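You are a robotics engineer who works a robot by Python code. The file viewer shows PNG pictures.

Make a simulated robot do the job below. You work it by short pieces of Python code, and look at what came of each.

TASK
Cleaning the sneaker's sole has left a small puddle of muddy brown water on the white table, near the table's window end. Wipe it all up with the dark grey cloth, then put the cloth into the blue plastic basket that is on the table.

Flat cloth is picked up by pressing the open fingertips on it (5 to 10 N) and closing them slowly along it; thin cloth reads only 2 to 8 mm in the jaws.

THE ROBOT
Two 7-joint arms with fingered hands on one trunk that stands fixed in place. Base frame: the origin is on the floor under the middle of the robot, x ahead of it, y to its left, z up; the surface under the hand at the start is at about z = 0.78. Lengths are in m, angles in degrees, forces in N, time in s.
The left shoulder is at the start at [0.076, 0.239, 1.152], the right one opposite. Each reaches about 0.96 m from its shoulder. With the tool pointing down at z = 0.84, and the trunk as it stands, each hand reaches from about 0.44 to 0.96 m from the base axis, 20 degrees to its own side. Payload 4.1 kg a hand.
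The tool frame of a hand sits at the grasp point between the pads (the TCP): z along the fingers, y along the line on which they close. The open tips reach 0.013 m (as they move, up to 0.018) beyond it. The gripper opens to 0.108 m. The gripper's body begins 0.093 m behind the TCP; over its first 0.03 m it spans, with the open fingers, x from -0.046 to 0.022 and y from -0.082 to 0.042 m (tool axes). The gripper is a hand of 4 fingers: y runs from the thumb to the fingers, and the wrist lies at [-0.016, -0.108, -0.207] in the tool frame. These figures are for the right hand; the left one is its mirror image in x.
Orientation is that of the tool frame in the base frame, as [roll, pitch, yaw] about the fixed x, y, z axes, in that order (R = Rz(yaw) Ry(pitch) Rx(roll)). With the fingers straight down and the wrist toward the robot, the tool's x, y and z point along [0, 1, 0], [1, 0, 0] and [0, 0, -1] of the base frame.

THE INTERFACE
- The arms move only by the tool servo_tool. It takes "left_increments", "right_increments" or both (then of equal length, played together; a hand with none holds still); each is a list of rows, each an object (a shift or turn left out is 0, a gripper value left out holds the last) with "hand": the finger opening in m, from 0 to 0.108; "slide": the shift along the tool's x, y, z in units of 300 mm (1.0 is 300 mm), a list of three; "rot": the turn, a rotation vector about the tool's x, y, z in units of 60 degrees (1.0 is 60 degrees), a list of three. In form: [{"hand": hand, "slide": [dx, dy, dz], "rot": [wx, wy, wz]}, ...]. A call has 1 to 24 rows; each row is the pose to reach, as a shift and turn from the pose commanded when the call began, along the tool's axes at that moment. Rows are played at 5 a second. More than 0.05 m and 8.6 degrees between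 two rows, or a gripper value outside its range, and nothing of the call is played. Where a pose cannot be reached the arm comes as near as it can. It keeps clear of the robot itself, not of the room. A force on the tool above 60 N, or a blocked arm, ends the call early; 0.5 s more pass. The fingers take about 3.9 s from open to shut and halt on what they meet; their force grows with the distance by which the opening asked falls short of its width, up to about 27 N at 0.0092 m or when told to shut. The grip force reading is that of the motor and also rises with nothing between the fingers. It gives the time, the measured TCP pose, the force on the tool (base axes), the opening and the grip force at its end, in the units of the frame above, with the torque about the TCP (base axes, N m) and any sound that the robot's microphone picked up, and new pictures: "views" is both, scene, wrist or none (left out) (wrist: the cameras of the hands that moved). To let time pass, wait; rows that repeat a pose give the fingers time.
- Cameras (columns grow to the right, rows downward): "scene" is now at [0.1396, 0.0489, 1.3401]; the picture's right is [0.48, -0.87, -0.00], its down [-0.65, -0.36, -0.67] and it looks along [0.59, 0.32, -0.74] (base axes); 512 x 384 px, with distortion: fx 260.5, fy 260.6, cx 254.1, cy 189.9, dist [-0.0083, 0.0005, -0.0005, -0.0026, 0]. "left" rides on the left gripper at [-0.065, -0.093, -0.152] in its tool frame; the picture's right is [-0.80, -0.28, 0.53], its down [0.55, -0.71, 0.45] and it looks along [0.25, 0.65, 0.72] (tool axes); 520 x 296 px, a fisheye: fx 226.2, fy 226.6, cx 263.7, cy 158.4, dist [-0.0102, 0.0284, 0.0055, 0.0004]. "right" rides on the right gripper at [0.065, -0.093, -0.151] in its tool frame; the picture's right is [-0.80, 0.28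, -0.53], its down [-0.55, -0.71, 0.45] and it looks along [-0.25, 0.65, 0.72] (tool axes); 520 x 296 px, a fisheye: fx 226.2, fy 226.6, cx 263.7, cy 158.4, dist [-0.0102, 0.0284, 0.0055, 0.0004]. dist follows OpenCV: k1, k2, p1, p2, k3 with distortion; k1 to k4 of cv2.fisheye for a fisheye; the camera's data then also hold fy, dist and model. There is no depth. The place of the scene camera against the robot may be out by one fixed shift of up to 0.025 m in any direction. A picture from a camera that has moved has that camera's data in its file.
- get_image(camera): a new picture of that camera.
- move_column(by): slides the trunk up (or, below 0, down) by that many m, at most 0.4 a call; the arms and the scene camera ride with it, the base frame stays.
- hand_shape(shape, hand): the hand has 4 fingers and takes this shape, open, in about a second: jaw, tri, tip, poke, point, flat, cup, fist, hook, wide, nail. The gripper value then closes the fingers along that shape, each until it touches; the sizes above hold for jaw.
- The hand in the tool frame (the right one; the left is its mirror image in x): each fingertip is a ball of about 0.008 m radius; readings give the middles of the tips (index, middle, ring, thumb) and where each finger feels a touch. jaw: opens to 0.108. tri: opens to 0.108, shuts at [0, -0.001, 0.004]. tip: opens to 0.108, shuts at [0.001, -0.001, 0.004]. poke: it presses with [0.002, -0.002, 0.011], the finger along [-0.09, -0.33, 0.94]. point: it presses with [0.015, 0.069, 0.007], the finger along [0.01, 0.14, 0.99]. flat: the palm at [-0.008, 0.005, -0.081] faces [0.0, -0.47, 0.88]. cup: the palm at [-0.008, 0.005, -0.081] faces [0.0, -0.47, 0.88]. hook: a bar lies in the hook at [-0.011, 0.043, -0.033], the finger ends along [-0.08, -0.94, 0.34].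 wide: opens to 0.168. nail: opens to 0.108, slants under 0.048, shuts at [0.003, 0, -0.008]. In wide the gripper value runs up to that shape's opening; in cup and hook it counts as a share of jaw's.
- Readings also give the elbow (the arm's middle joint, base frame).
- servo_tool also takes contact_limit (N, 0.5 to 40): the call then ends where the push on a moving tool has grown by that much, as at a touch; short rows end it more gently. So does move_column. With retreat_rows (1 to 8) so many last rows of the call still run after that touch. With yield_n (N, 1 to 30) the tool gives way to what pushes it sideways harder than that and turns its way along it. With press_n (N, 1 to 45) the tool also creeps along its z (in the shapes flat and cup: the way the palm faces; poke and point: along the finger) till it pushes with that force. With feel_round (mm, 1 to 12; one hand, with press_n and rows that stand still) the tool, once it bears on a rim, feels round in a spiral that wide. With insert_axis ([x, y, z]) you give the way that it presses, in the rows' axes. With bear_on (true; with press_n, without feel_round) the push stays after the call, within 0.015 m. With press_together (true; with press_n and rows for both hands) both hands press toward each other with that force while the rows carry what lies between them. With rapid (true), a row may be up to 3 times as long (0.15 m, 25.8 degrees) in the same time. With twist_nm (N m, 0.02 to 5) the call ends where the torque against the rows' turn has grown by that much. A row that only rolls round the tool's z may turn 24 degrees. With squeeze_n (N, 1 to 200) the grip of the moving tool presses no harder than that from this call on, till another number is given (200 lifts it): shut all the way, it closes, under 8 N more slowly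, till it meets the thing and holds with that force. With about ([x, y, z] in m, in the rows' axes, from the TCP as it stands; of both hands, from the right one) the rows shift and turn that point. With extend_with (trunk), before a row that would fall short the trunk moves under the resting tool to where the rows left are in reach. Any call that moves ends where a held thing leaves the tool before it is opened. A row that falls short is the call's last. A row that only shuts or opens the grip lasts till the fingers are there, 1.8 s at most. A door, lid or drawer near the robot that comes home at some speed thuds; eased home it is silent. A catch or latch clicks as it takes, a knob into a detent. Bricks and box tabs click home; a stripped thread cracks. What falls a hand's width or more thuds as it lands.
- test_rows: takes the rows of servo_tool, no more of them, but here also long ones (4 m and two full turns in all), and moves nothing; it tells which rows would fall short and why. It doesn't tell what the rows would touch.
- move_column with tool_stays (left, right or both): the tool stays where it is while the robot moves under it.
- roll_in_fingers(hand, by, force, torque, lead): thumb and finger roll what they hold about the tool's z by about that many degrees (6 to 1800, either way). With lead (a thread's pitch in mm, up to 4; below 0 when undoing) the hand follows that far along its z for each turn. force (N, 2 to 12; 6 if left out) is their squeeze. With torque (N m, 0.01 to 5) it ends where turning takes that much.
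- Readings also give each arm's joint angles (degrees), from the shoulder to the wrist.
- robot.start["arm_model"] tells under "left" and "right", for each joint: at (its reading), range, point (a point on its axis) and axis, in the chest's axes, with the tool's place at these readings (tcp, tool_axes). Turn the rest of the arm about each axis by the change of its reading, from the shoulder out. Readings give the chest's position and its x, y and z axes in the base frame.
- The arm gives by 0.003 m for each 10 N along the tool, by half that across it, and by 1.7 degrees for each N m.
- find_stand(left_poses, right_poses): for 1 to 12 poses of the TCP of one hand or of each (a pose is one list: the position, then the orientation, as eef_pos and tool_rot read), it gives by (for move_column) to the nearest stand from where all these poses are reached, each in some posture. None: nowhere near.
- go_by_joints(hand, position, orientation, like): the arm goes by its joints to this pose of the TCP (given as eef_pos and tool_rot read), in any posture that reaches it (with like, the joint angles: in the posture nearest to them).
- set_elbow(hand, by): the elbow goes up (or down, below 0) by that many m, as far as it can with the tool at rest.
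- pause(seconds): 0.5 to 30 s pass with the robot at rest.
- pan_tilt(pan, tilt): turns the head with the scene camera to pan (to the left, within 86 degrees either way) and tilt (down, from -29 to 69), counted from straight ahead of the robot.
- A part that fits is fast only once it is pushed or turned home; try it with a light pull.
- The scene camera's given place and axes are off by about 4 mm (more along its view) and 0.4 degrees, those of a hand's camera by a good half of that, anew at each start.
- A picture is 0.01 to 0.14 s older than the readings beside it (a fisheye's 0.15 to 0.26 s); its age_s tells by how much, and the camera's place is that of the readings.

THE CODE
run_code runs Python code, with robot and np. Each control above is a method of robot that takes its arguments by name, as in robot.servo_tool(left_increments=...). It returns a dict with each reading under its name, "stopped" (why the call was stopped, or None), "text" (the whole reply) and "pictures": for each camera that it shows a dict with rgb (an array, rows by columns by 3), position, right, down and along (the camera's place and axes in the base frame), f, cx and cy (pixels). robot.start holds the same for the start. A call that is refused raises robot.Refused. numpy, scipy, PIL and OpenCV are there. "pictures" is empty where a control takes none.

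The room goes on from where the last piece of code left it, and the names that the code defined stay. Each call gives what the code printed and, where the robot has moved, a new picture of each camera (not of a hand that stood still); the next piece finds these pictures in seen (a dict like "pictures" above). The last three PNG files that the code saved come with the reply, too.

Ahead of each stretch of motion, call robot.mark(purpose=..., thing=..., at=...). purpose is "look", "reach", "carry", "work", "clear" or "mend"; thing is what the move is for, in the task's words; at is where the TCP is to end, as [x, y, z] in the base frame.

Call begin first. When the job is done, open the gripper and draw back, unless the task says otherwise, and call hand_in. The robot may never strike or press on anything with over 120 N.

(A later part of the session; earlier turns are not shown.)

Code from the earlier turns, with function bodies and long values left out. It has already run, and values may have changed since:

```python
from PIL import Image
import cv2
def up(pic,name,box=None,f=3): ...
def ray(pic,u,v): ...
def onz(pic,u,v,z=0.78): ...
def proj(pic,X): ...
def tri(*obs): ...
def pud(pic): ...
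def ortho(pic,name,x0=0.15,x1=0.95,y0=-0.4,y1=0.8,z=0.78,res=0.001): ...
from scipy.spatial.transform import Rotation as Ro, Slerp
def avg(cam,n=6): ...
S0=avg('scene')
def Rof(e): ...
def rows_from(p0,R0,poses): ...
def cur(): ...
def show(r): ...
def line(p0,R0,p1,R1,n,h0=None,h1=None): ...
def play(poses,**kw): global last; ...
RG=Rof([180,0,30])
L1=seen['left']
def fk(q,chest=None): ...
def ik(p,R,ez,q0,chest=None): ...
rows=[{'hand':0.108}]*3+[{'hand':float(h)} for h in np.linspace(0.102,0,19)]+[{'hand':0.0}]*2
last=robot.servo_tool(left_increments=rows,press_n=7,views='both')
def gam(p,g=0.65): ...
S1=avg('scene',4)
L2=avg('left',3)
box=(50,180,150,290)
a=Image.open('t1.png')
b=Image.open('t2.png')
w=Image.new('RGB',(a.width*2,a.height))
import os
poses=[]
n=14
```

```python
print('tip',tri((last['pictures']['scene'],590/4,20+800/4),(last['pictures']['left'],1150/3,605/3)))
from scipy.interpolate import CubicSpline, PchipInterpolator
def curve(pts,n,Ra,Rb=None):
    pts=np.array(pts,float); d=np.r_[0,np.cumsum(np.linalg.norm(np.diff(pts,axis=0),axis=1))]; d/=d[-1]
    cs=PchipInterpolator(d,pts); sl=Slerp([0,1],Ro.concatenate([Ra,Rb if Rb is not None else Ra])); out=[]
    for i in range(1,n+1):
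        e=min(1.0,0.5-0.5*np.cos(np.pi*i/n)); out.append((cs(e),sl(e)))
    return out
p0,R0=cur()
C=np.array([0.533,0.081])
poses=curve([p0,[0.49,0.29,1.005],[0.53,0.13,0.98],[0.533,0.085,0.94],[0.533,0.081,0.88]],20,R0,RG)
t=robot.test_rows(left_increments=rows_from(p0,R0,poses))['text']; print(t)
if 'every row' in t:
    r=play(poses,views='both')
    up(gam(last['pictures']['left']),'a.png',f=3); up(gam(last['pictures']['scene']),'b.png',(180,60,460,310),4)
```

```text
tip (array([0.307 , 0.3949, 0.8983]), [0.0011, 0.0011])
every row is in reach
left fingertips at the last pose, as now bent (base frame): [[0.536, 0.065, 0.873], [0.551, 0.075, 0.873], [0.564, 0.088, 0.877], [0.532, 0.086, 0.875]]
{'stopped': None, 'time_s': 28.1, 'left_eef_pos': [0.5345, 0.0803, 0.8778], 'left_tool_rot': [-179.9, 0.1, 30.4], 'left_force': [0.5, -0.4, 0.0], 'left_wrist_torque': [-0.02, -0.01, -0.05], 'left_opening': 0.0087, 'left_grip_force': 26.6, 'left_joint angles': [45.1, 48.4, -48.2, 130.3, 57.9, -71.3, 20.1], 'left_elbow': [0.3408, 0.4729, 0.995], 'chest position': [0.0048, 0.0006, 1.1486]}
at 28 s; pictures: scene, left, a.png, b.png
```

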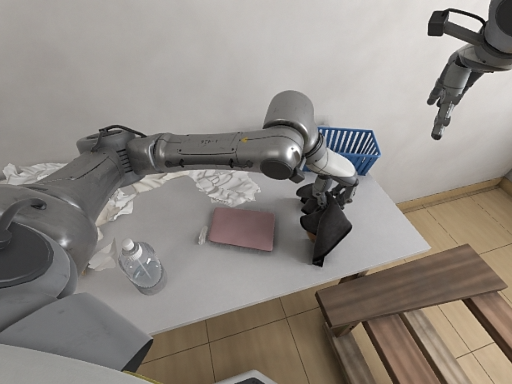

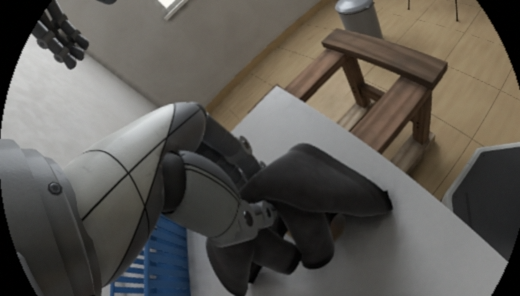

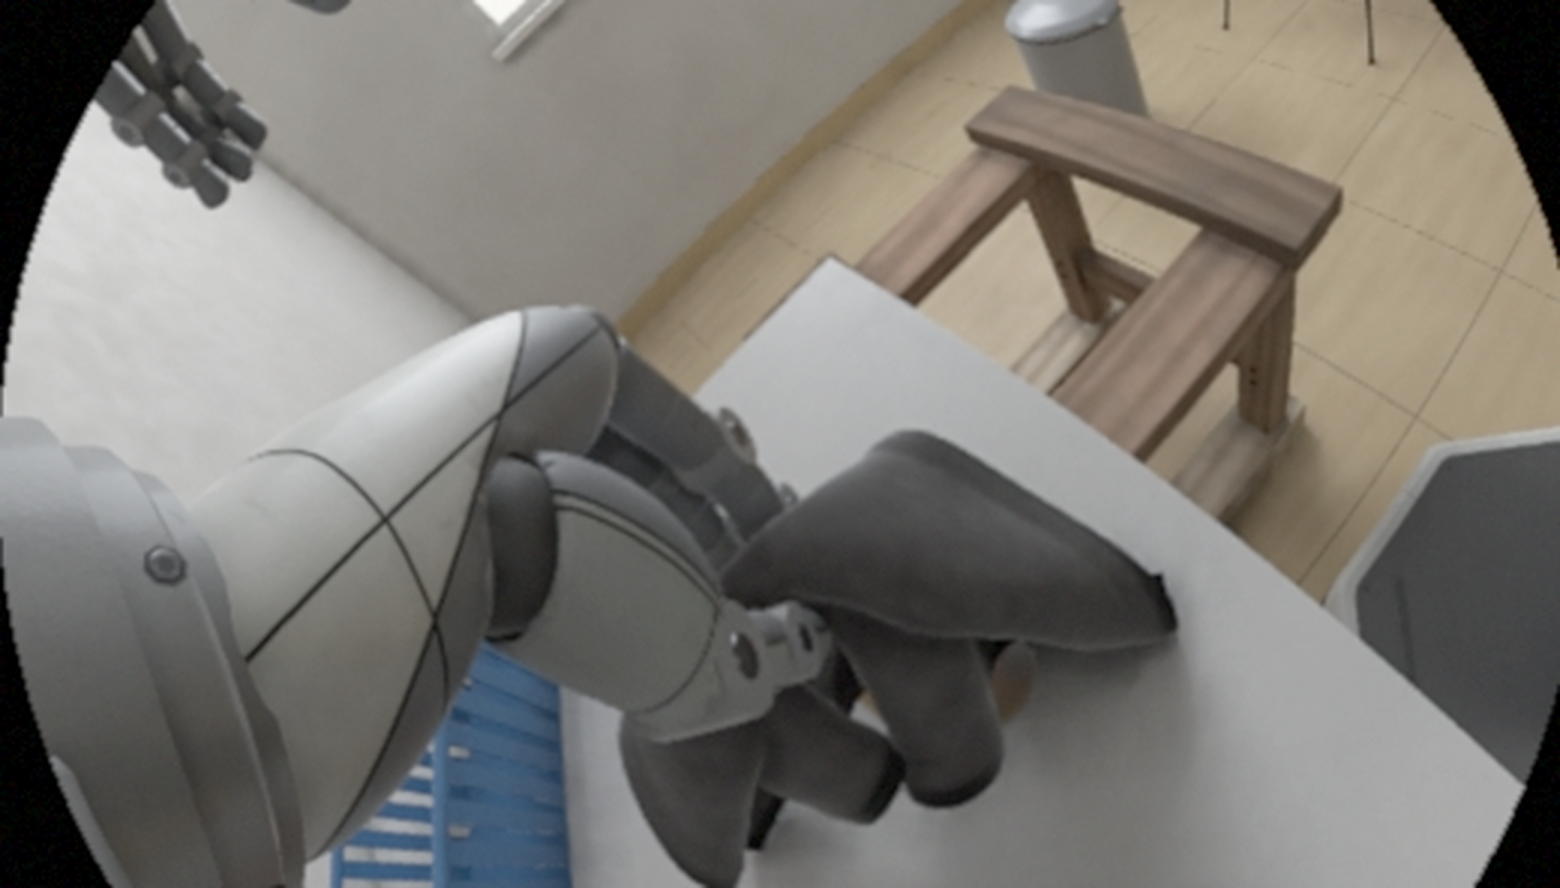

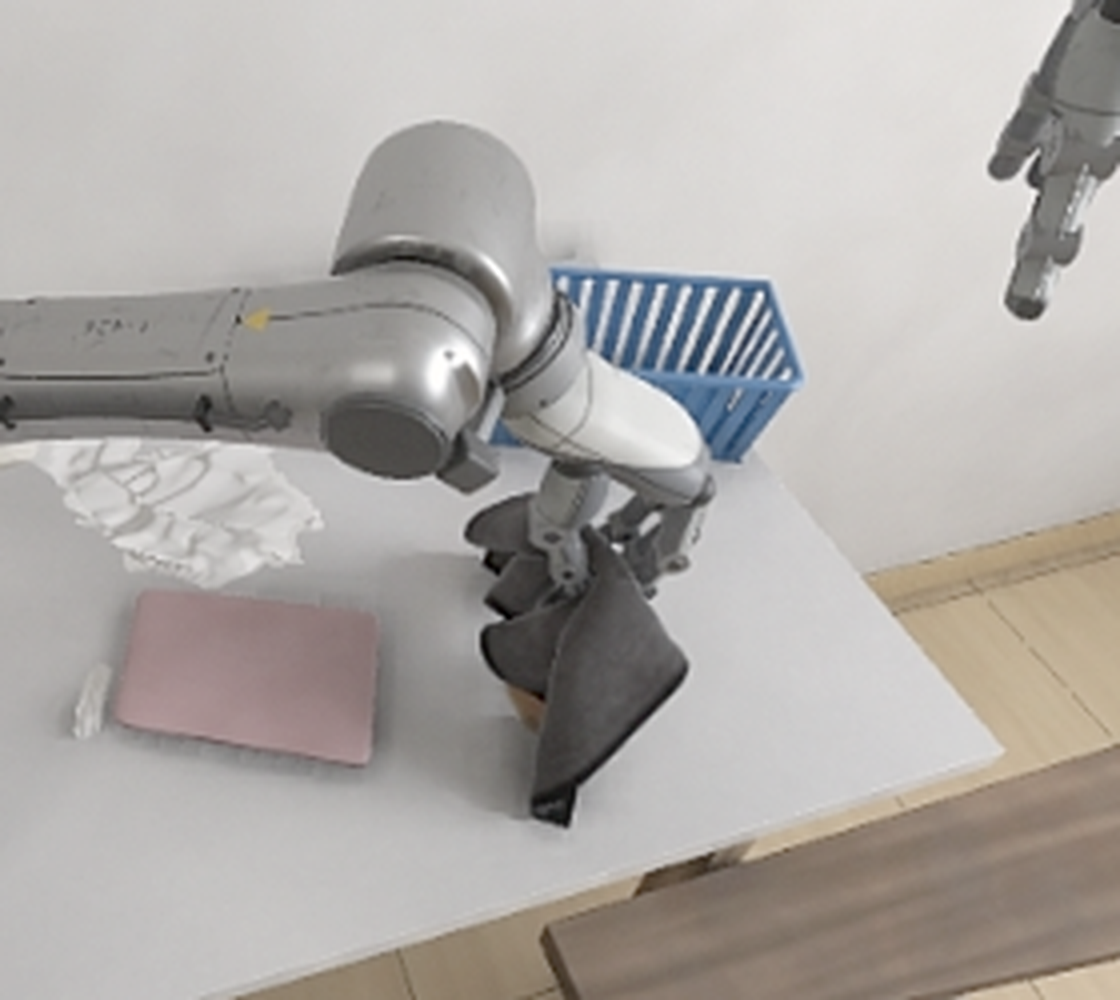

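```python
robot.mark(purpose='work',thing='puddle of muddy brown water',at=[0.533,0.081,0.795])
last=robot.set_elbow(hand='left',by=0.11); show(last)
poses=[([0.533,0.081,z],RG) for z in np.arange(0.872,0.783,-0.006)]
r=play(poses,contact_limit=4,views='both')
up(gam(last['pictures']['left']),'a.png',f=3); up(gam(last['pictures']['scene']),'b.png',(180,60,460,310),4)
```

```text
{'stopped': None, 'time_s': 29.5, 'left_eef_pos': [0.5349, 0.08, 0.8778], 'left_tool_rot': [-179.8, 0.1, 30.4], 'left_force': [-1.0, 0.2, -0.4], 'left_wrist_torque': [0.0, -0.03, -0.06], 'left_opening': 0.0087, 'left_grip_force': 27.0, 'left_joint angles': [60.6, 58.5, -69.3, 130.8, 57.6, -54.1, 30.2], 'left_elbow': [0.362, 0.4996, 1.0928], 'chest position': [0.0049, 0.0007, 1.1483]}
{'stopped': "stopped in row 15 (left hand): the force on the tool changed by as much as was asked; the commanded pose now lies on the row's line, as far along as the tool got", 'time_s': 33.6, 'left_eef_pos': [0.5342, 0.0803, 0.7986], 'left_tool_rot': [-179.9, -0.5, 29.9], 'left_force': [-0.2, -0.1, 2.2], 'left_wrist_torque': [-0.04, 0.01, -0.03], 'left_opening': 0.0087, 'left_grip_force': 27.0, 'left_joint angles': [52.4, 54.6, -72.4, 125.8, 47.9, -50.3, 27.6], 'left_elbow': [0.3461, 0.492, 1.0383], 'chest position': [0.0047, 0.0006, 1.1483]}
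at 34 s; pictures: scene, left, a.png, b.png
```

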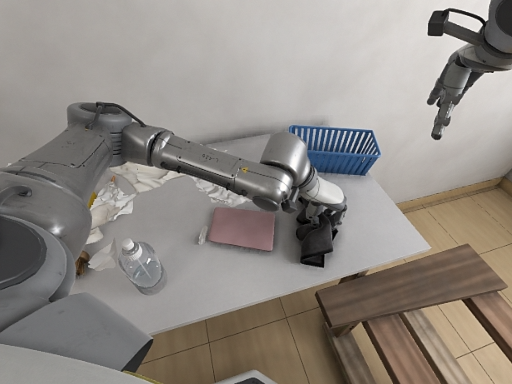

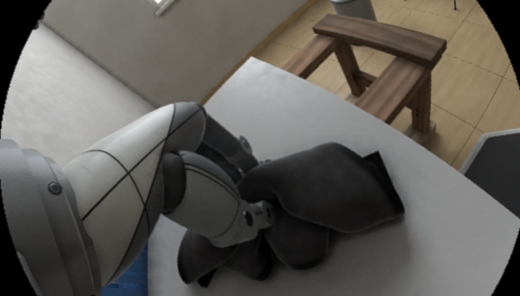

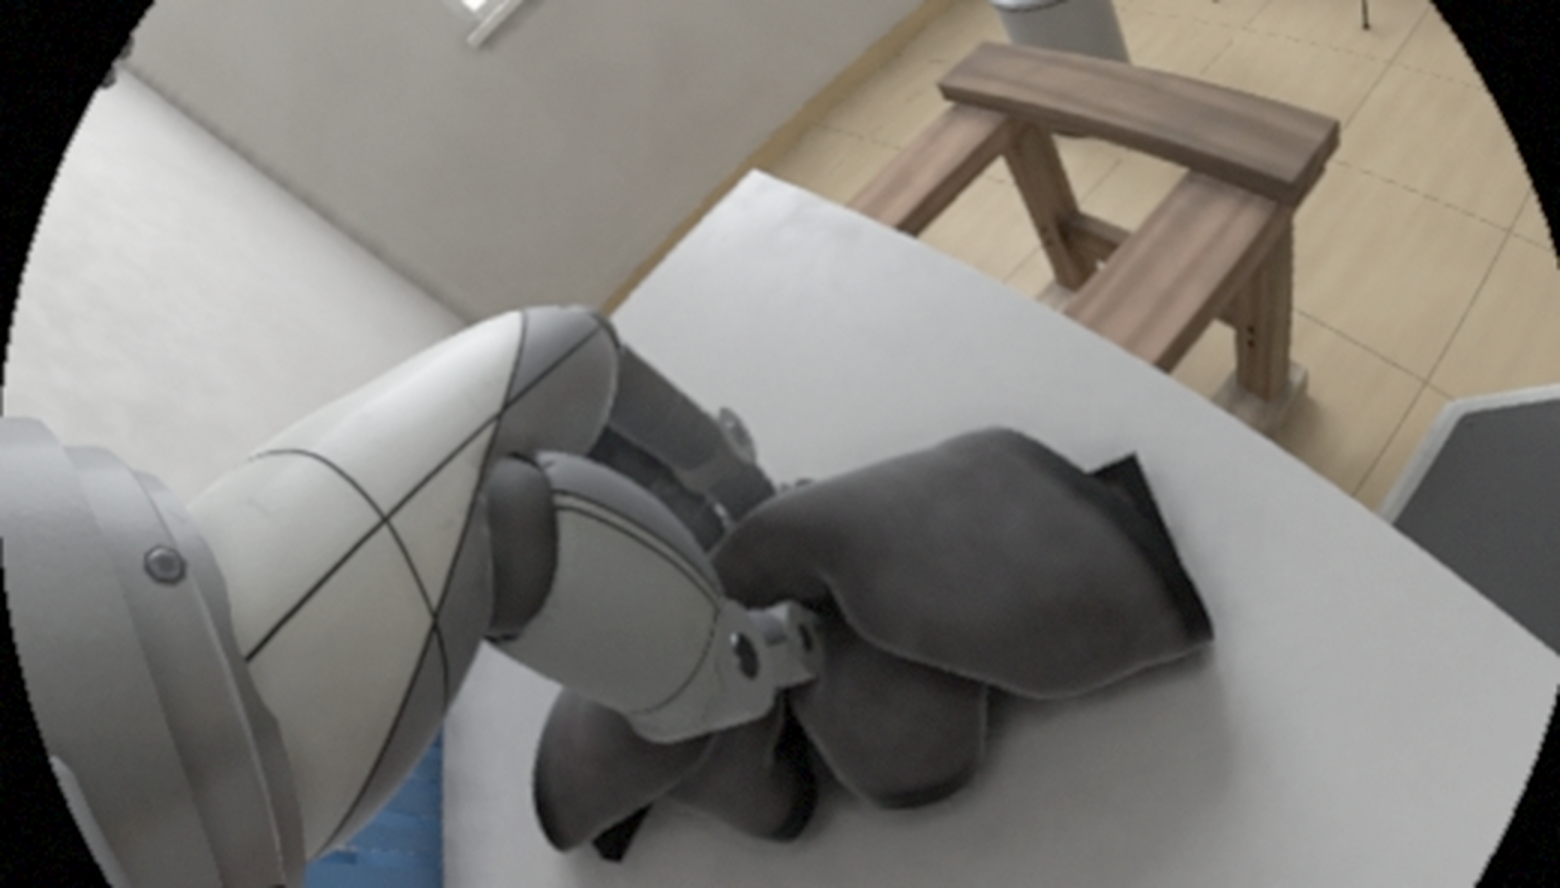

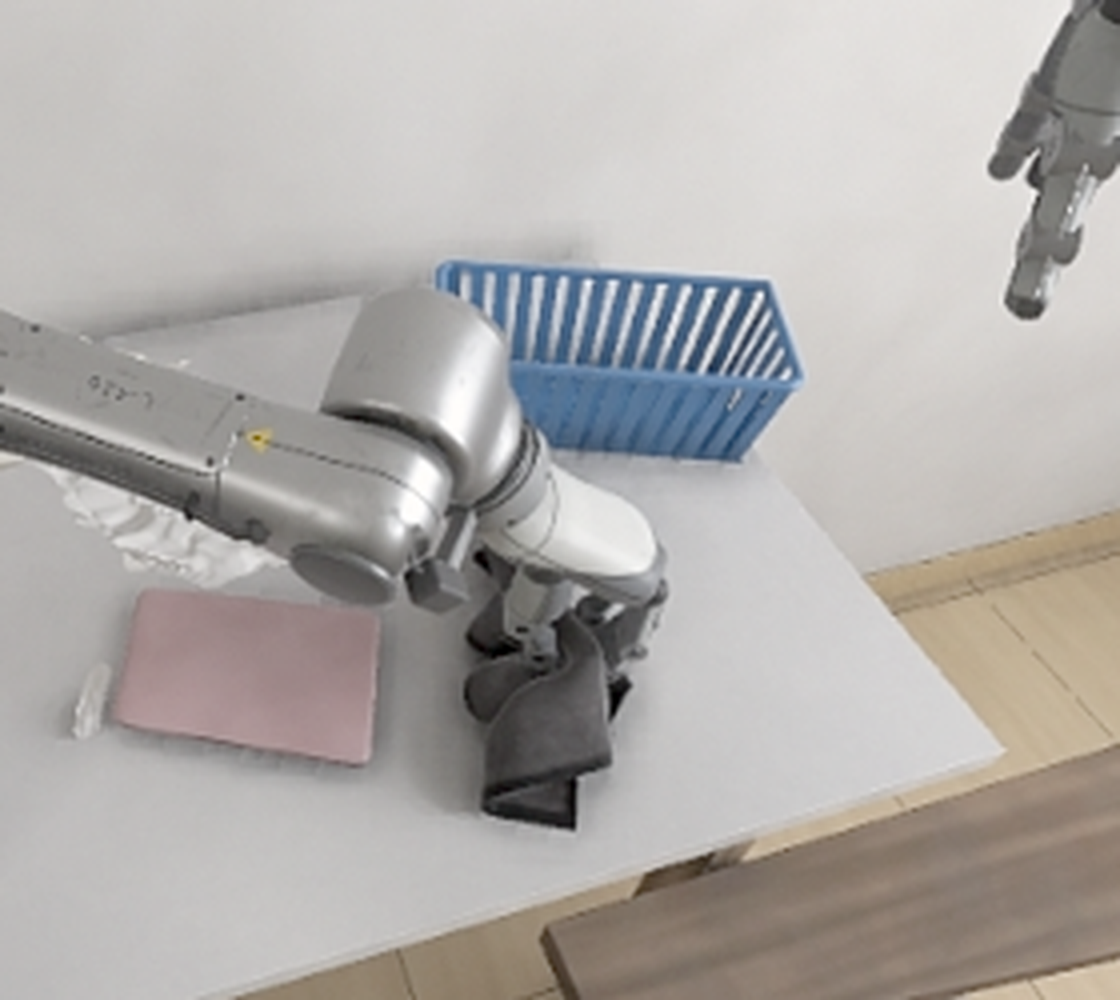

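```python
def wipe(xy,n=5,**kw):
    global last
    p0,_=cur()
    rows=[{'slide':(RG.inv().apply([x-p0[0],y-p0[1],0])/0.3).tolist()} for x,y in xy]
    last=robot.servo_tool(left_increments=rows,press_n=n,**kw); show(last)
xy=[]
for i in range(1,25):
    a=2*np.pi*i/12; k=min(1,i/18)
    xy.append((C[0]+0.038*k*np.cos(a),C[1]+0.032*k*np.sin(a)))
wipe(xy,6,views='both')
up(gam(last['pictures']['left']),'a.png',f=3); up(gam(last['pictures']['scene']),'b.png',(180,60,460,310),4)
```

```text
{'stopped': None, 'time_s': 39.0, 'left_eef_pos': [0.5707, 0.0805, 0.7966], 'left_tool_rot': [179.7, -0.1, 29.7], 'left_force': [-1.3, -1.8, 4.3], 'left_wrist_torque': [-0.07, -0.08, -0.04], 'left_opening': 0.0087, 'left_grip_force': 26.7, 'left_joint angles': [53.9, 52.8, -71.1, 119.3, 53.5, -48.2, 21.8], 'left_elbow': [0.3587, 0.4831, 1.041], 'chest position': [0.0045, 0.0006, 1.1487]}
at 39 s; pictures: scene, left, a.png, b.png
```

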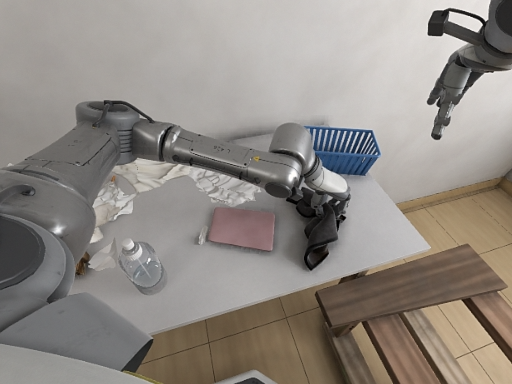

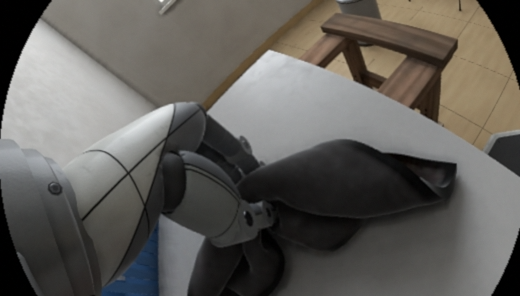

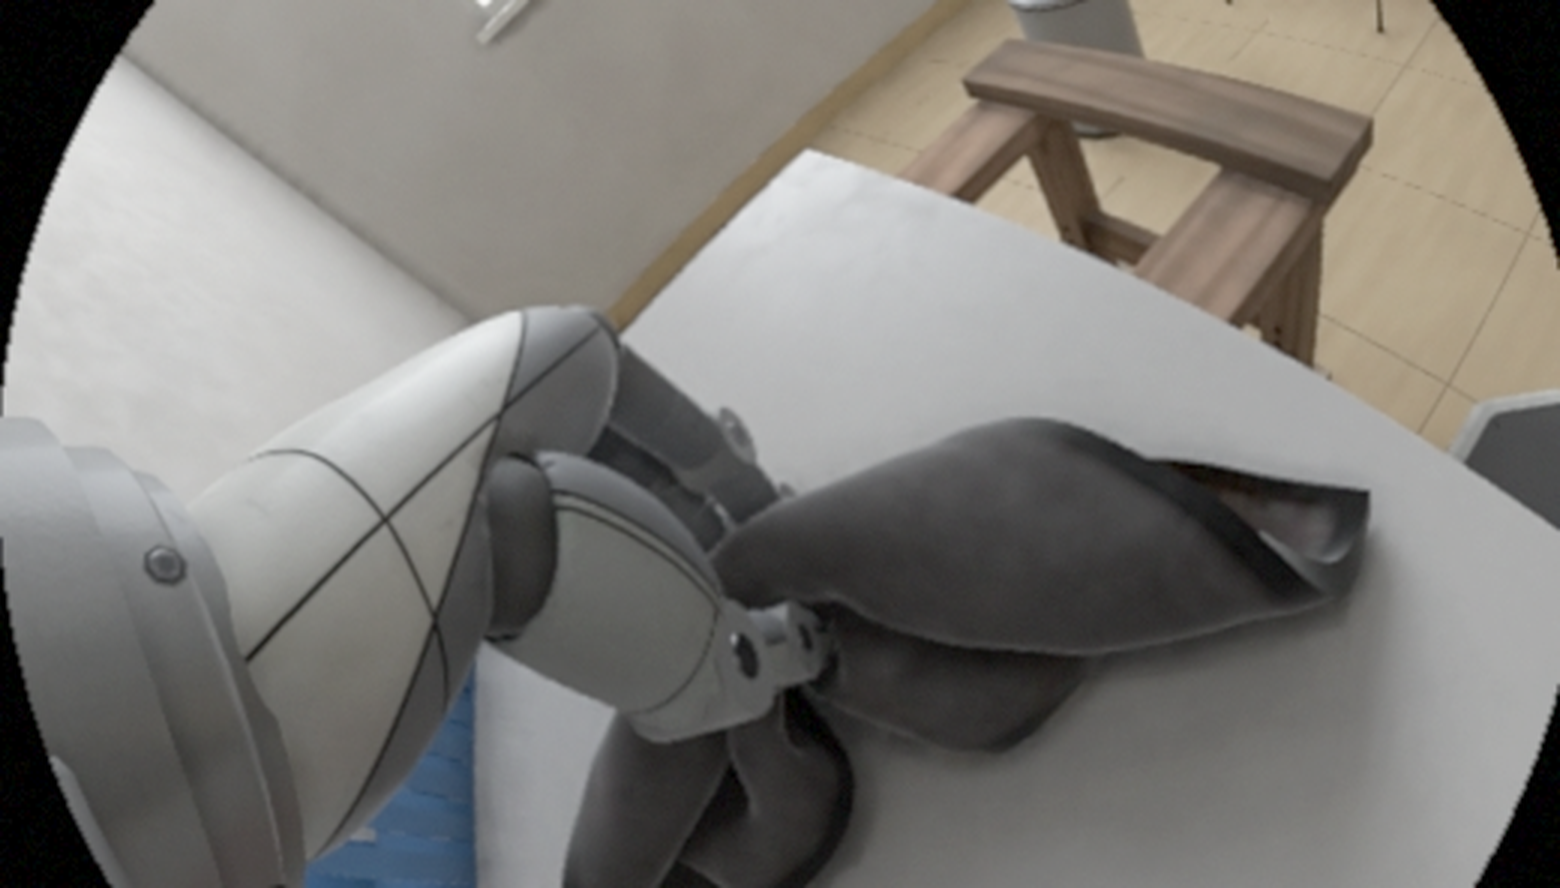

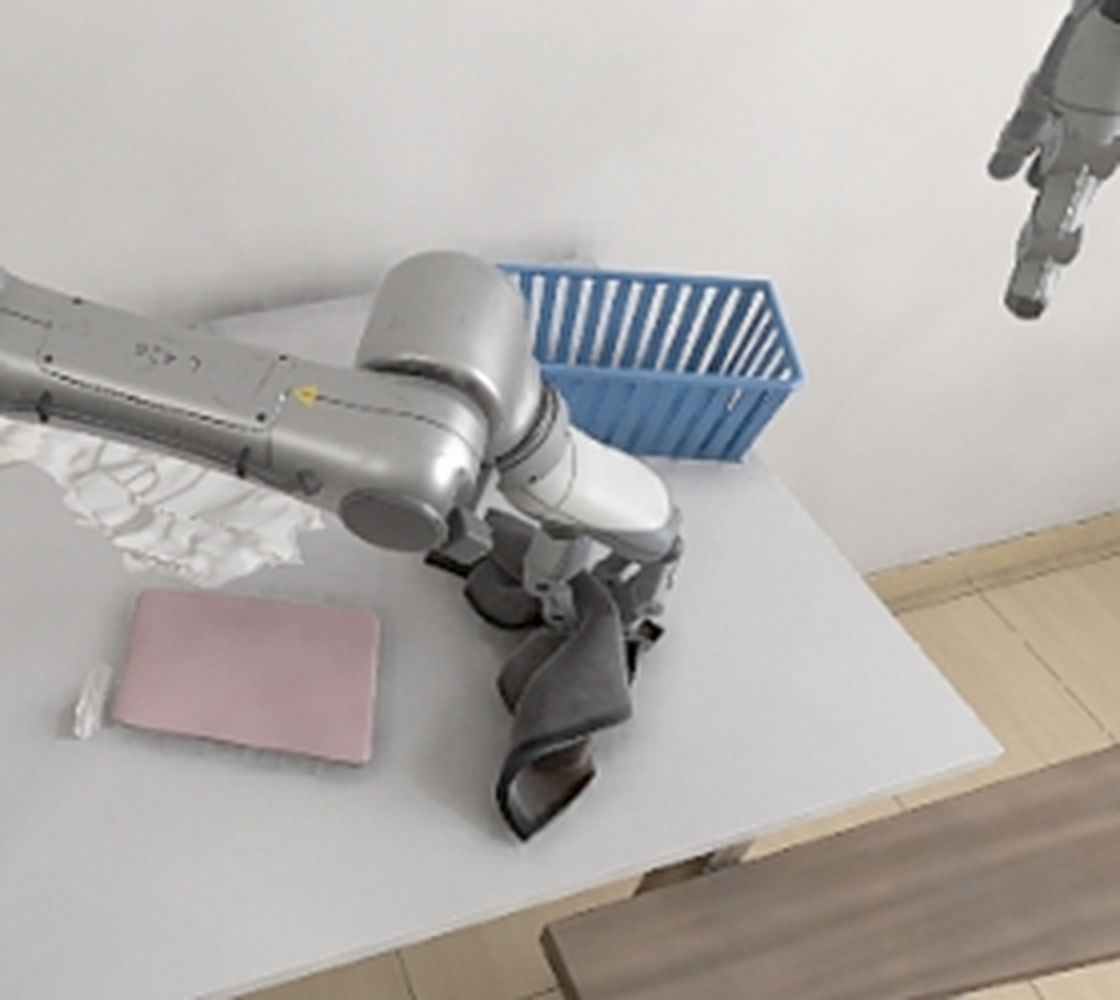

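```python
xy=[]
for i in range(1,25):
    a=2*np.pi*i/12; k=min(1,(24-i)/14)
    xy.append((C[0]+0.040*k*np.cos(a),C[1]+0.034*k*np.sin(a)))
wipe(xy,6)
if last['stopped'] is None and last['left_opening']>0.004:
    robot.mark(purpose='carry',thing='dark grey cloth',at=[0.785,0.145,0.87])
    p0,R0=cur()
    RM=Rof([180,0,55])
    poses=curve([p0,[0.537,0.086,0.87],[0.555,0.115,0.96],[0.60,0.17,1.03]],16,R0,RM)
    t=robot.test_rows(left_increments=rows_from(p0,R0,poses))['text']; print(t)
    if 'every row' in t:
        r=play(poses,views='both')
        S2=avg('scene',6); R2=avg('right',4)
        up(gam(last['pictures']['left']),'a.png',f=3); up(S2,'b.png',(180,60,460,310),5); up(R2,'c.png',f=3)
```

```text
{'stopped': None, 'time_s': 44.2, 'left_eef_pos': [0.5338, 0.0819, 0.7974], 'left_tool_rot': [179.6, -0.3, 29.8], 'left_force': [0.7, -1.7, 5.1], 'left_wrist_torque': [-0.05, -0.05, -0.06], 'left_opening': 0.0087, 'left_grip_force': 27.0, 'left_joint angles': [49.5, 53.9, -69.3, 125.7, 48.2, -51.6, 25.3], 'left_elbow': [0.3406, 0.492, 1.0251], 'chest position': [0.0048, 0.0005, 1.1487]}
every row is in reach
left fingertips at the last pose, as now bent (base frame): [[0.607, 0.156, 1.023], [0.616, 0.172, 1.023], [0.623, 0.189, 1.027], [0.594, 0.173, 1.025]]
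{'stopped': None, 'time_s': 48.0, 'left_eef_pos': [0.5995, 0.1719, 1.027], 'left_tool_rot': [-179.5, -0.1, 55.3], 'left_force': [0.1, 0.3, 0.0], 'left_wrist_torque': [0.0, -0.02, -0.09], 'left_opening': 0.0081, 'left_grip_force': 26.8, 'left_joint angles': [68.2, 68.6, -53.4, 127.8, 72.2, -68.5, 42.0], 'left_elbow': [0.3345, 0.5287, 1.1696], 'chest position': [0.0065, 0.0001, 1.1459]}
at 50 s; pictures: scene, left, a.png, b.png, c.png
```

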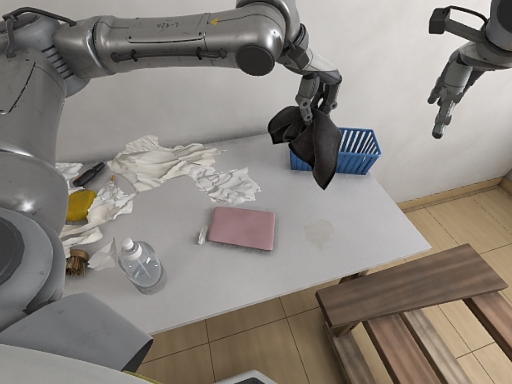

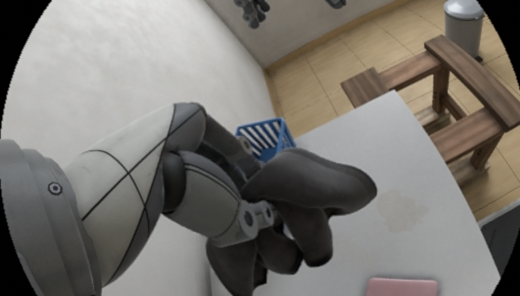

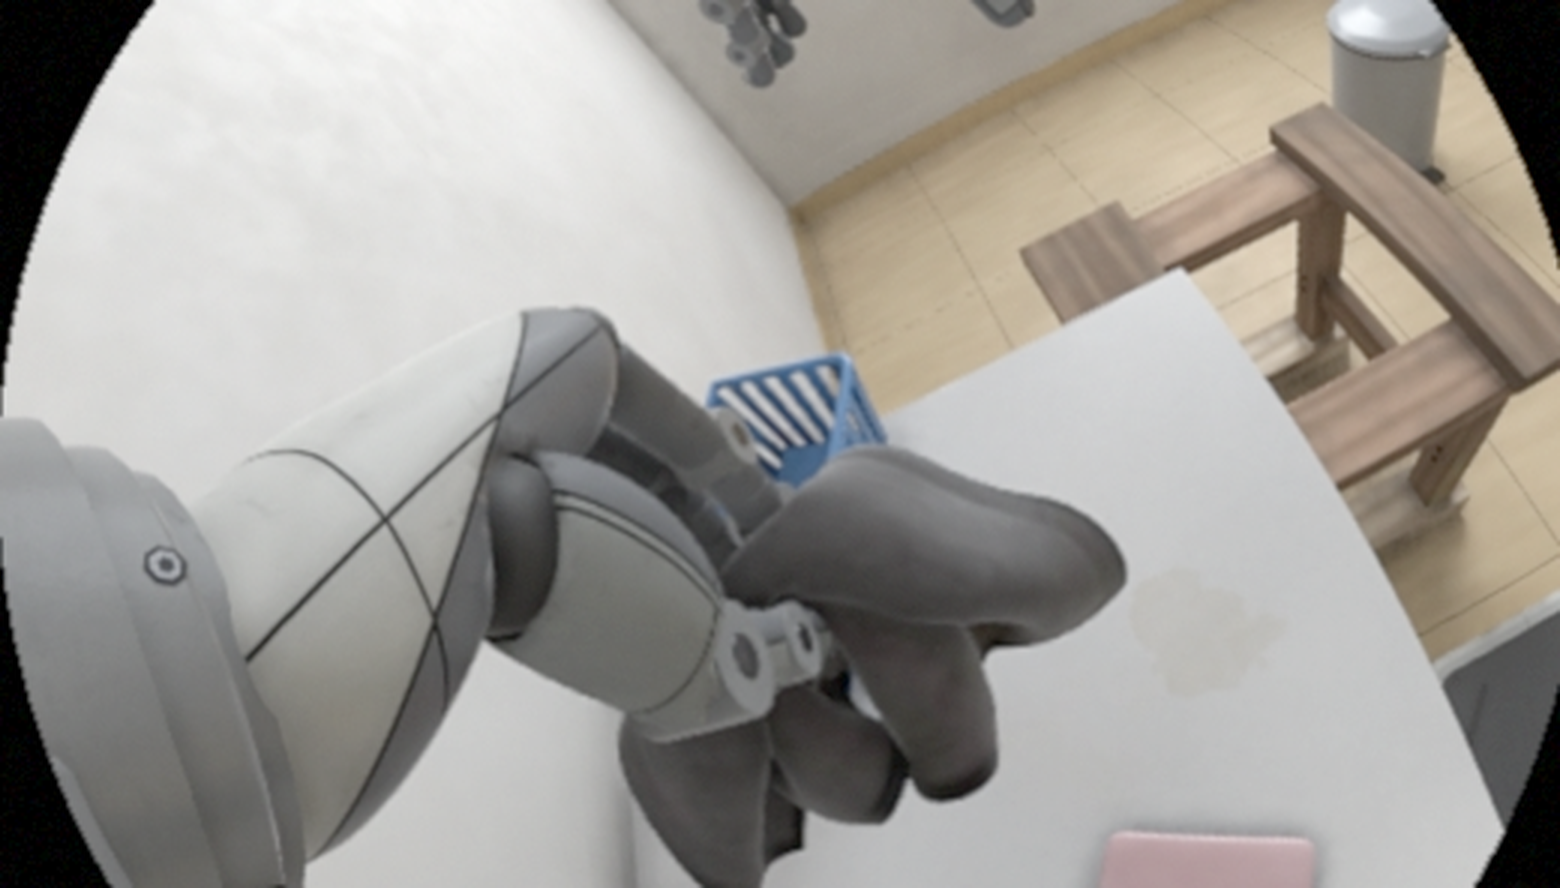

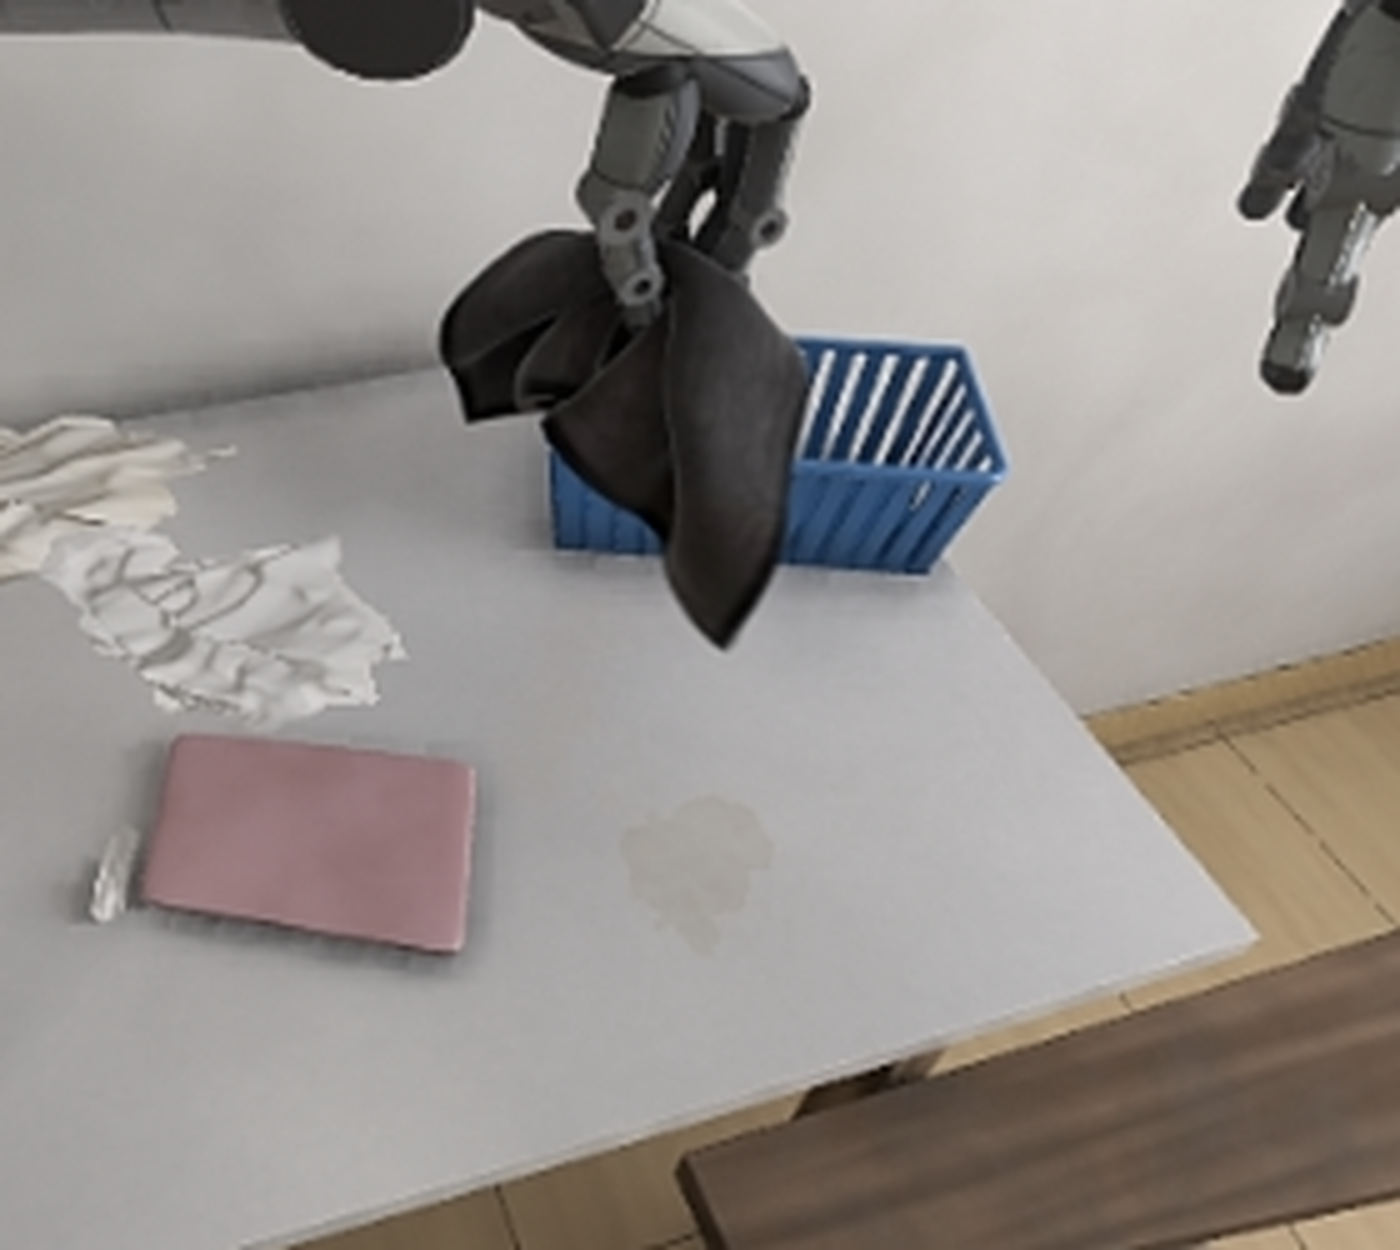

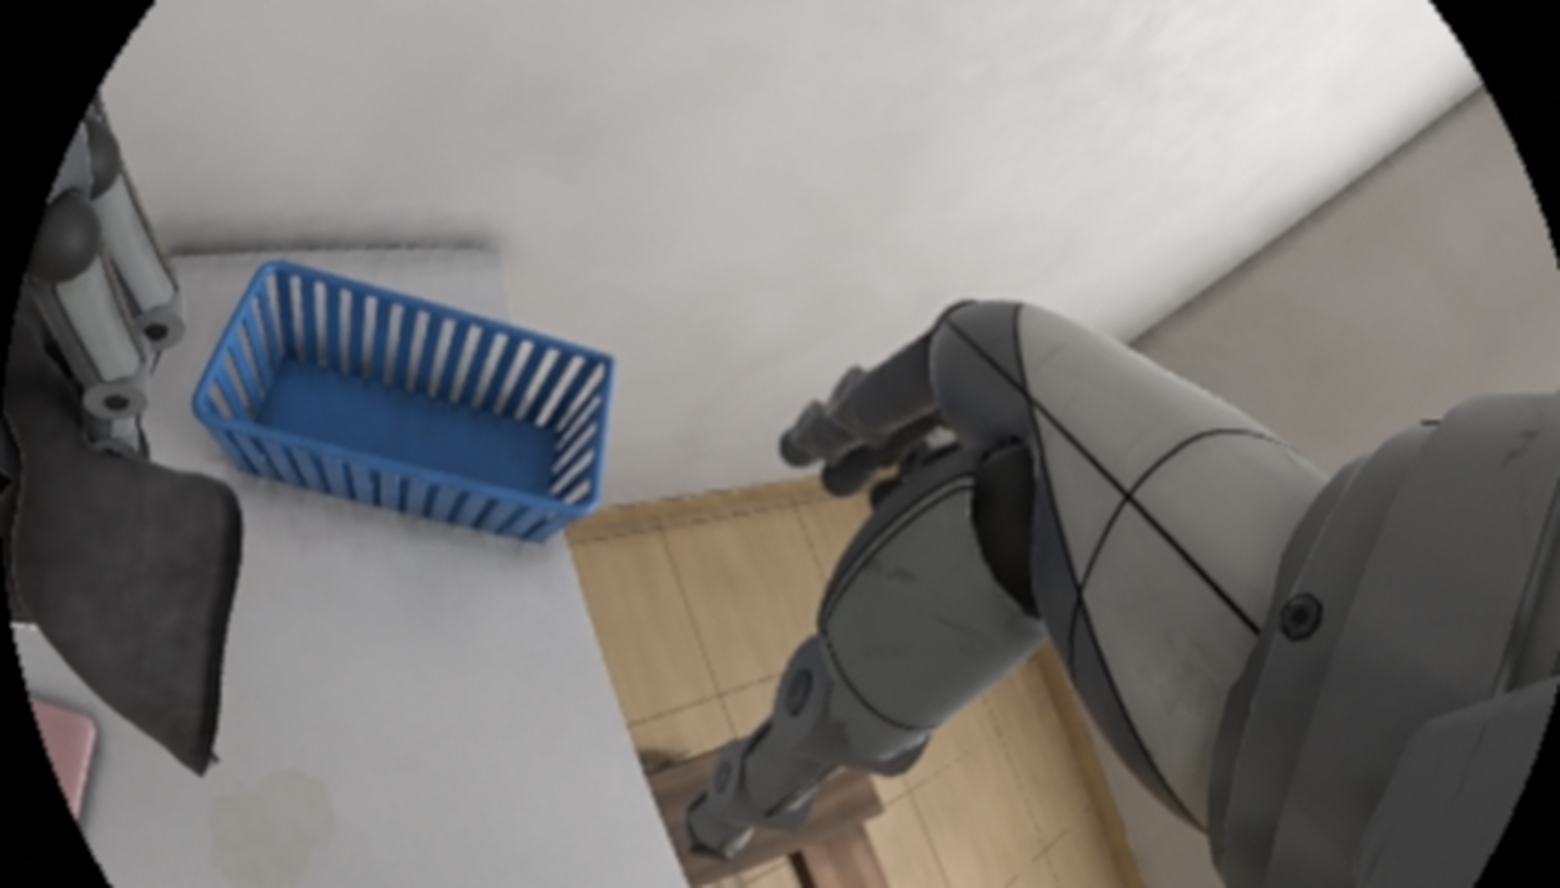

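```python
def orth(pic,x0=0.40,x1=0.70,y0=-0.07,y1=0.23,z=0.781,res=0.0005):
    xs=np.arange(x1,x0,-res); ys=np.arange(y1,y0,-res)
    XX,YY=np.meshgrid(xs,ys,indexing='ij')
    uv=proj(pic,np.stack([XX.ravel(),YY.ravel(),np.full(XX.size,z)],-1)).reshape(*XX.shape,2).astype(np.float32)
    return cv2.remap(pic['rgb'].astype(np.float32),uv[...,0],uv[...,1],cv2.INTER_CUBIC),XX,YY
def film(pic):
    im,XX,YY=orth(pic); d=np.hypot(XX-C[0],YY-C[1])
    a=im[d<0.02].mean(0); b=np.median(im[(d>0.062)&(d<0.075)],0)
    print('in/out',(a/b).round(3))
    ch=(im[...,0]-im[...,2])/im[...,0].clip(20); ch-=np.median(ch[(d>0.062)&(d<0.075)])
    o=np.repeat(np.clip(60+ch*2200,0,255).astype(np.uint8)[...,None],3,2).copy()
    for x in np.arange(0.45,0.7,0.05):
        r=int((0.70-x)/0.0005); cv2.line(o,(0,r),(600,r),(0,160,0),1); cv2.putText(o,'%.2f'%x,(2,r-2),0,0.45,(255,60,60),1)
    for y in np.arange(-0.05,0.23,0.05):
        c=int((0.23-y)/0.0005); cv2.line(o,(c,0),(c,600),(0,160,0),1); cv2.putText(o,'%.2f'%y,(c+2,12),0,0.45,(255,60,60),1)
    return o
L3=avg('left',6)
o1=film(S2);o2=film(L3)
S3=avg('scene',10); o3=film(S3)
Image.fromarray(np.hstack([o1,o2,o3])).save('a.png')
print(robot.get_image(camera='scene').get('time_s'))
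```

```text
in/out [0.964 0.952 0.925]
in/out [0.984 0.972 0.95 ]
in/out [0.967 0.956 0.931]
None
at 50 s; pictures: a.png
```

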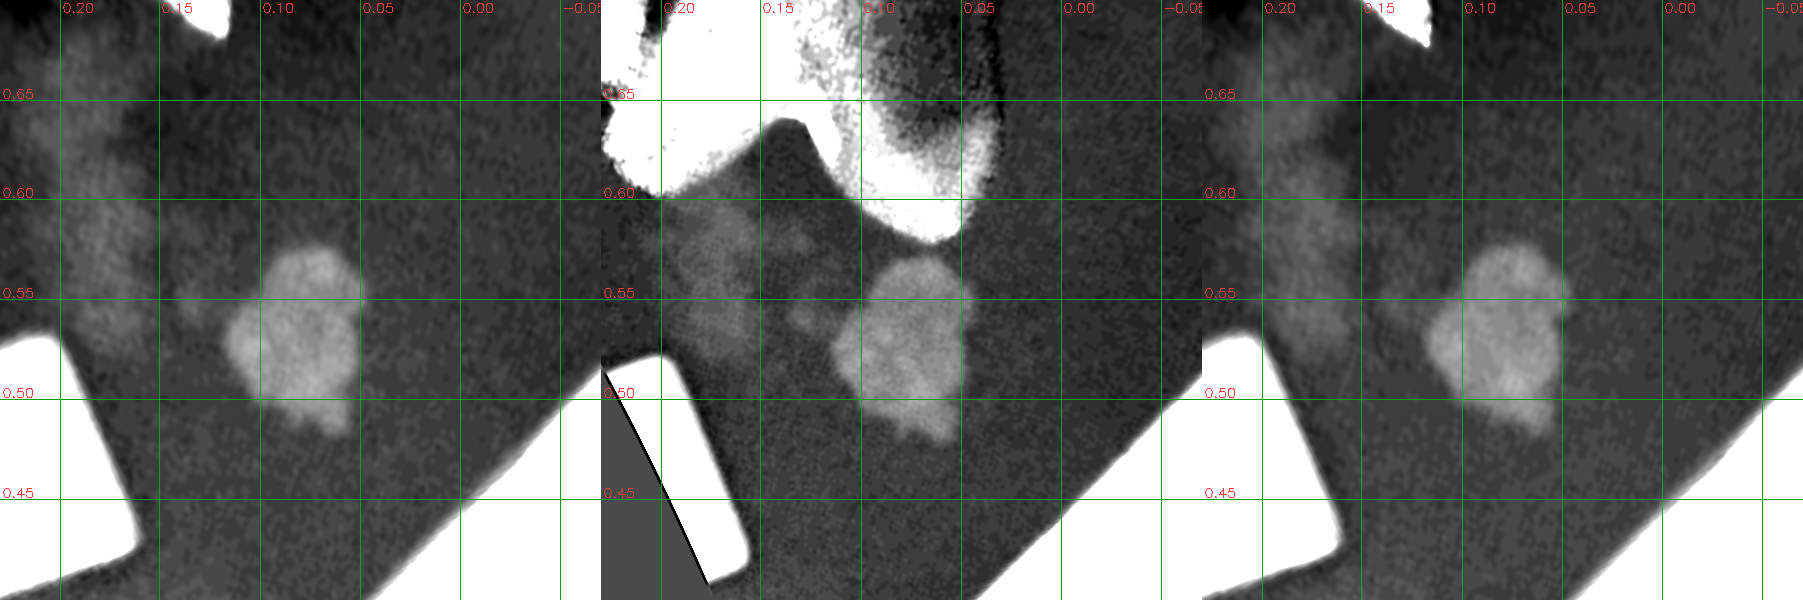

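```python
o0=film(S0)
last=robot.pause(seconds=10); show(last)
S4=avg('scene',10); o4=film(S4)
Image.fromarray(np.hstack([o0,o3,o4])).save('a.png')
```

```text
in/out [0.445 0.248 0.153]
{'stopped': None, 'time_s': 60.0, 'left_eef_pos': [0.6003, 0.1699, 1.028], 'left_tool_rot': [-179.6, -0.1, 55.3], 'left_force': [-0.6, 0.2, -0.9], 'left_wrist_torque': [-0.02, 0.01, -0.12], 'left_opening': 0.0081, 'left_grip_force': 26.9, 'left_joint angles': [68.3, 68.5, -53.5, 127.8, 72.1, -68.6, 42.1], 'left_elbow': [0.3382, 0.5277, 1.1676], 'chest position': [0.0065, 0.0001, 1.1459]}
in/out [0.983 0.979 0.97 ]
at 60 s; pictures: scene, a.png
```

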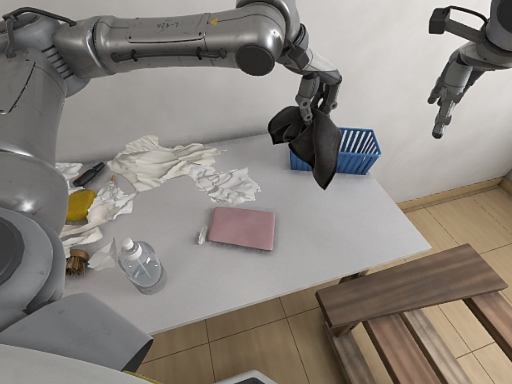

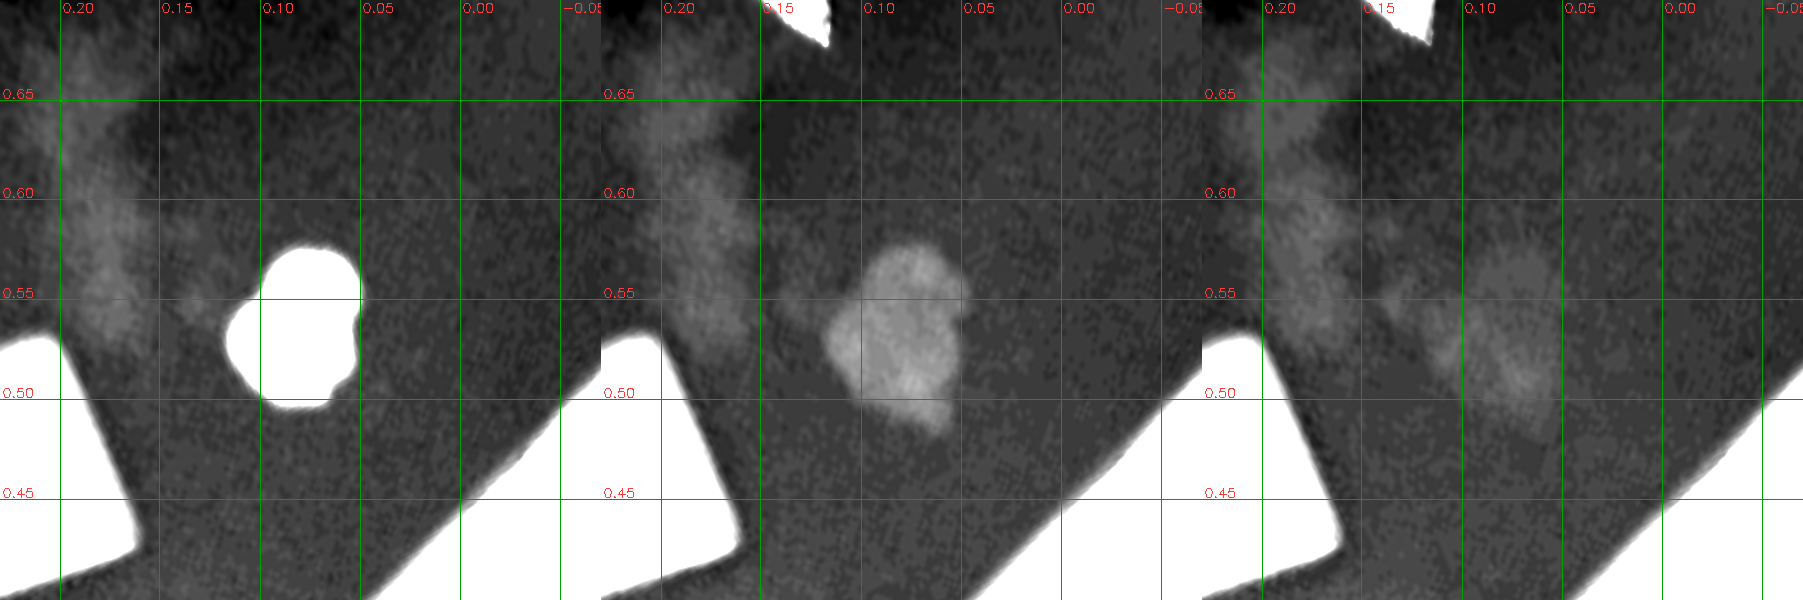

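```python
L4=avg('left',3); R4=avg('right',3)
p0,R0=cur()
def Sx(u,v): return (S4,180+u/5,60+v/5)
def Lx(u,v): return (L4,u/3,v/3)
def Rx(u,v): return (R4,u/3,v/3)
pts={'tip':tri(Sx(725,648),Lx(1125,570),Rx(205,772)),'side':tri(Sx(808,380),Rx(238,495),Lx(870,447)),'lobe1':tri(Sx(545,425),Lx(950,797)),'farlobe':tri(Sx(440,340),Lx(730,885)),'fartip':tri(Sx(468,420),Lx(770,865)),'lobe2':tri(Sx(520,395),Lx(880,815))}
T={}
for k,(X,e) in pts.items():
    T[k]=R0.inv().apply(X-p0); print(k,X,e,T[k].round(3))
B=np.array([0.786,0.144]); ba=np.array([-0.094,0.2233]); ba/=np.linalg.norm(ba); bb=np.array([ba[1],-ba[0]])
for yaw in (70,80,90,100,110):
    R=Rof([180,0,yaw]); 
    print(yaw,{k:(round(float(R.apply(v)[:2]@ba),3),round(float(R.apply(v)[:2]@bb),3)) for k,v in T.items()})
    poses=[([0.70,0.17,1.06],R),([0.786,0.15,1.05],R),([0.786,0.15,0.85],R)]
    print(robot.test_rows(left_increments=rows_from(p0,R0,poses))['text'].split('\n')[0])
up(gam(S4),'a.png',(240,60,400,200),8); up(gam(L4),'b.png',(160,100,420,296),5); up(gam(R4),'c.png',(0,40,240,296),4)
```

```text
tip [0.5503 0.0966 0.9142] [0.0016, 0.0025, 0.0022] [-0.089  0.001  0.114]
side [0.6279 0.1105 1.0049] [0.0056, 0.009, 0.0042] [-0.033  0.057  0.023]
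lobe1 [0.544  0.1912 1.0035] [0.0007, 0.0007] [-0.015 -0.058  0.025]
farlobe [0.5959 0.262  0.988 ] [0.0021, 0.0021] [ 0.073 -0.056  0.041]
fartip [0.6165 0.2617 0.9325] [0.0052, 0.0052] [ 0.085 -0.038  0.096]
lobe2 [0.5585 0.2073 1.0027] [0.0008, 0.0008] [ 0.007 -0.055  0.026]
70 {'tip': (-0.066, -0.059), 'side': (-0.063, 0.019), 'lobe1': (0.029, -0.053), 'farlobe': (0.092, 0.009), 'fartip': (0.088, 0.029), 'lobe2': (0.043, -0.036)}
every row is in reach
80 {'tip': (-0.075, -0.047), 'side': (-0.059, 0.03), 'lobe1': (0.019, -0.057), 'farlobe': (0.092, -0.007), 'fartip': (0.092, 0.014), 'lobe2': (0.036, -0.043)}
every row is in reach
90 {'tip': (-0.083, -0.033), 'side': (-0.053, 0.039), 'lobe1': (0.009, -0.059), 'farlobe': (0.089, -0.023), 'fartip': (0.093, -0.002), 'lobe2': (0.028, -0.048)}
every row is in reach
100 {'tip': (-0.087, -0.018), 'side': (-0.045, 0.048), 'lobe1': (-0.001, -0.06), 'farlobe': (0.084, -0.038), 'fartip': (0.091, -0.019), 'lobe2': (0.019, -0.053)}
every row is in reach
110 {'tip': (-0.089, -0.003), 'side': (-0.036, 0.055), 'lobe1': (-0.012, -0.059), 'farlobe': (0.076, -0.052), 'fartip': (0.086, -0.034), 'lobe2': (0.01, -0.055)}
every row is in reach
at 60 s; pictures: scene, a.png, b.png, c.png
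```

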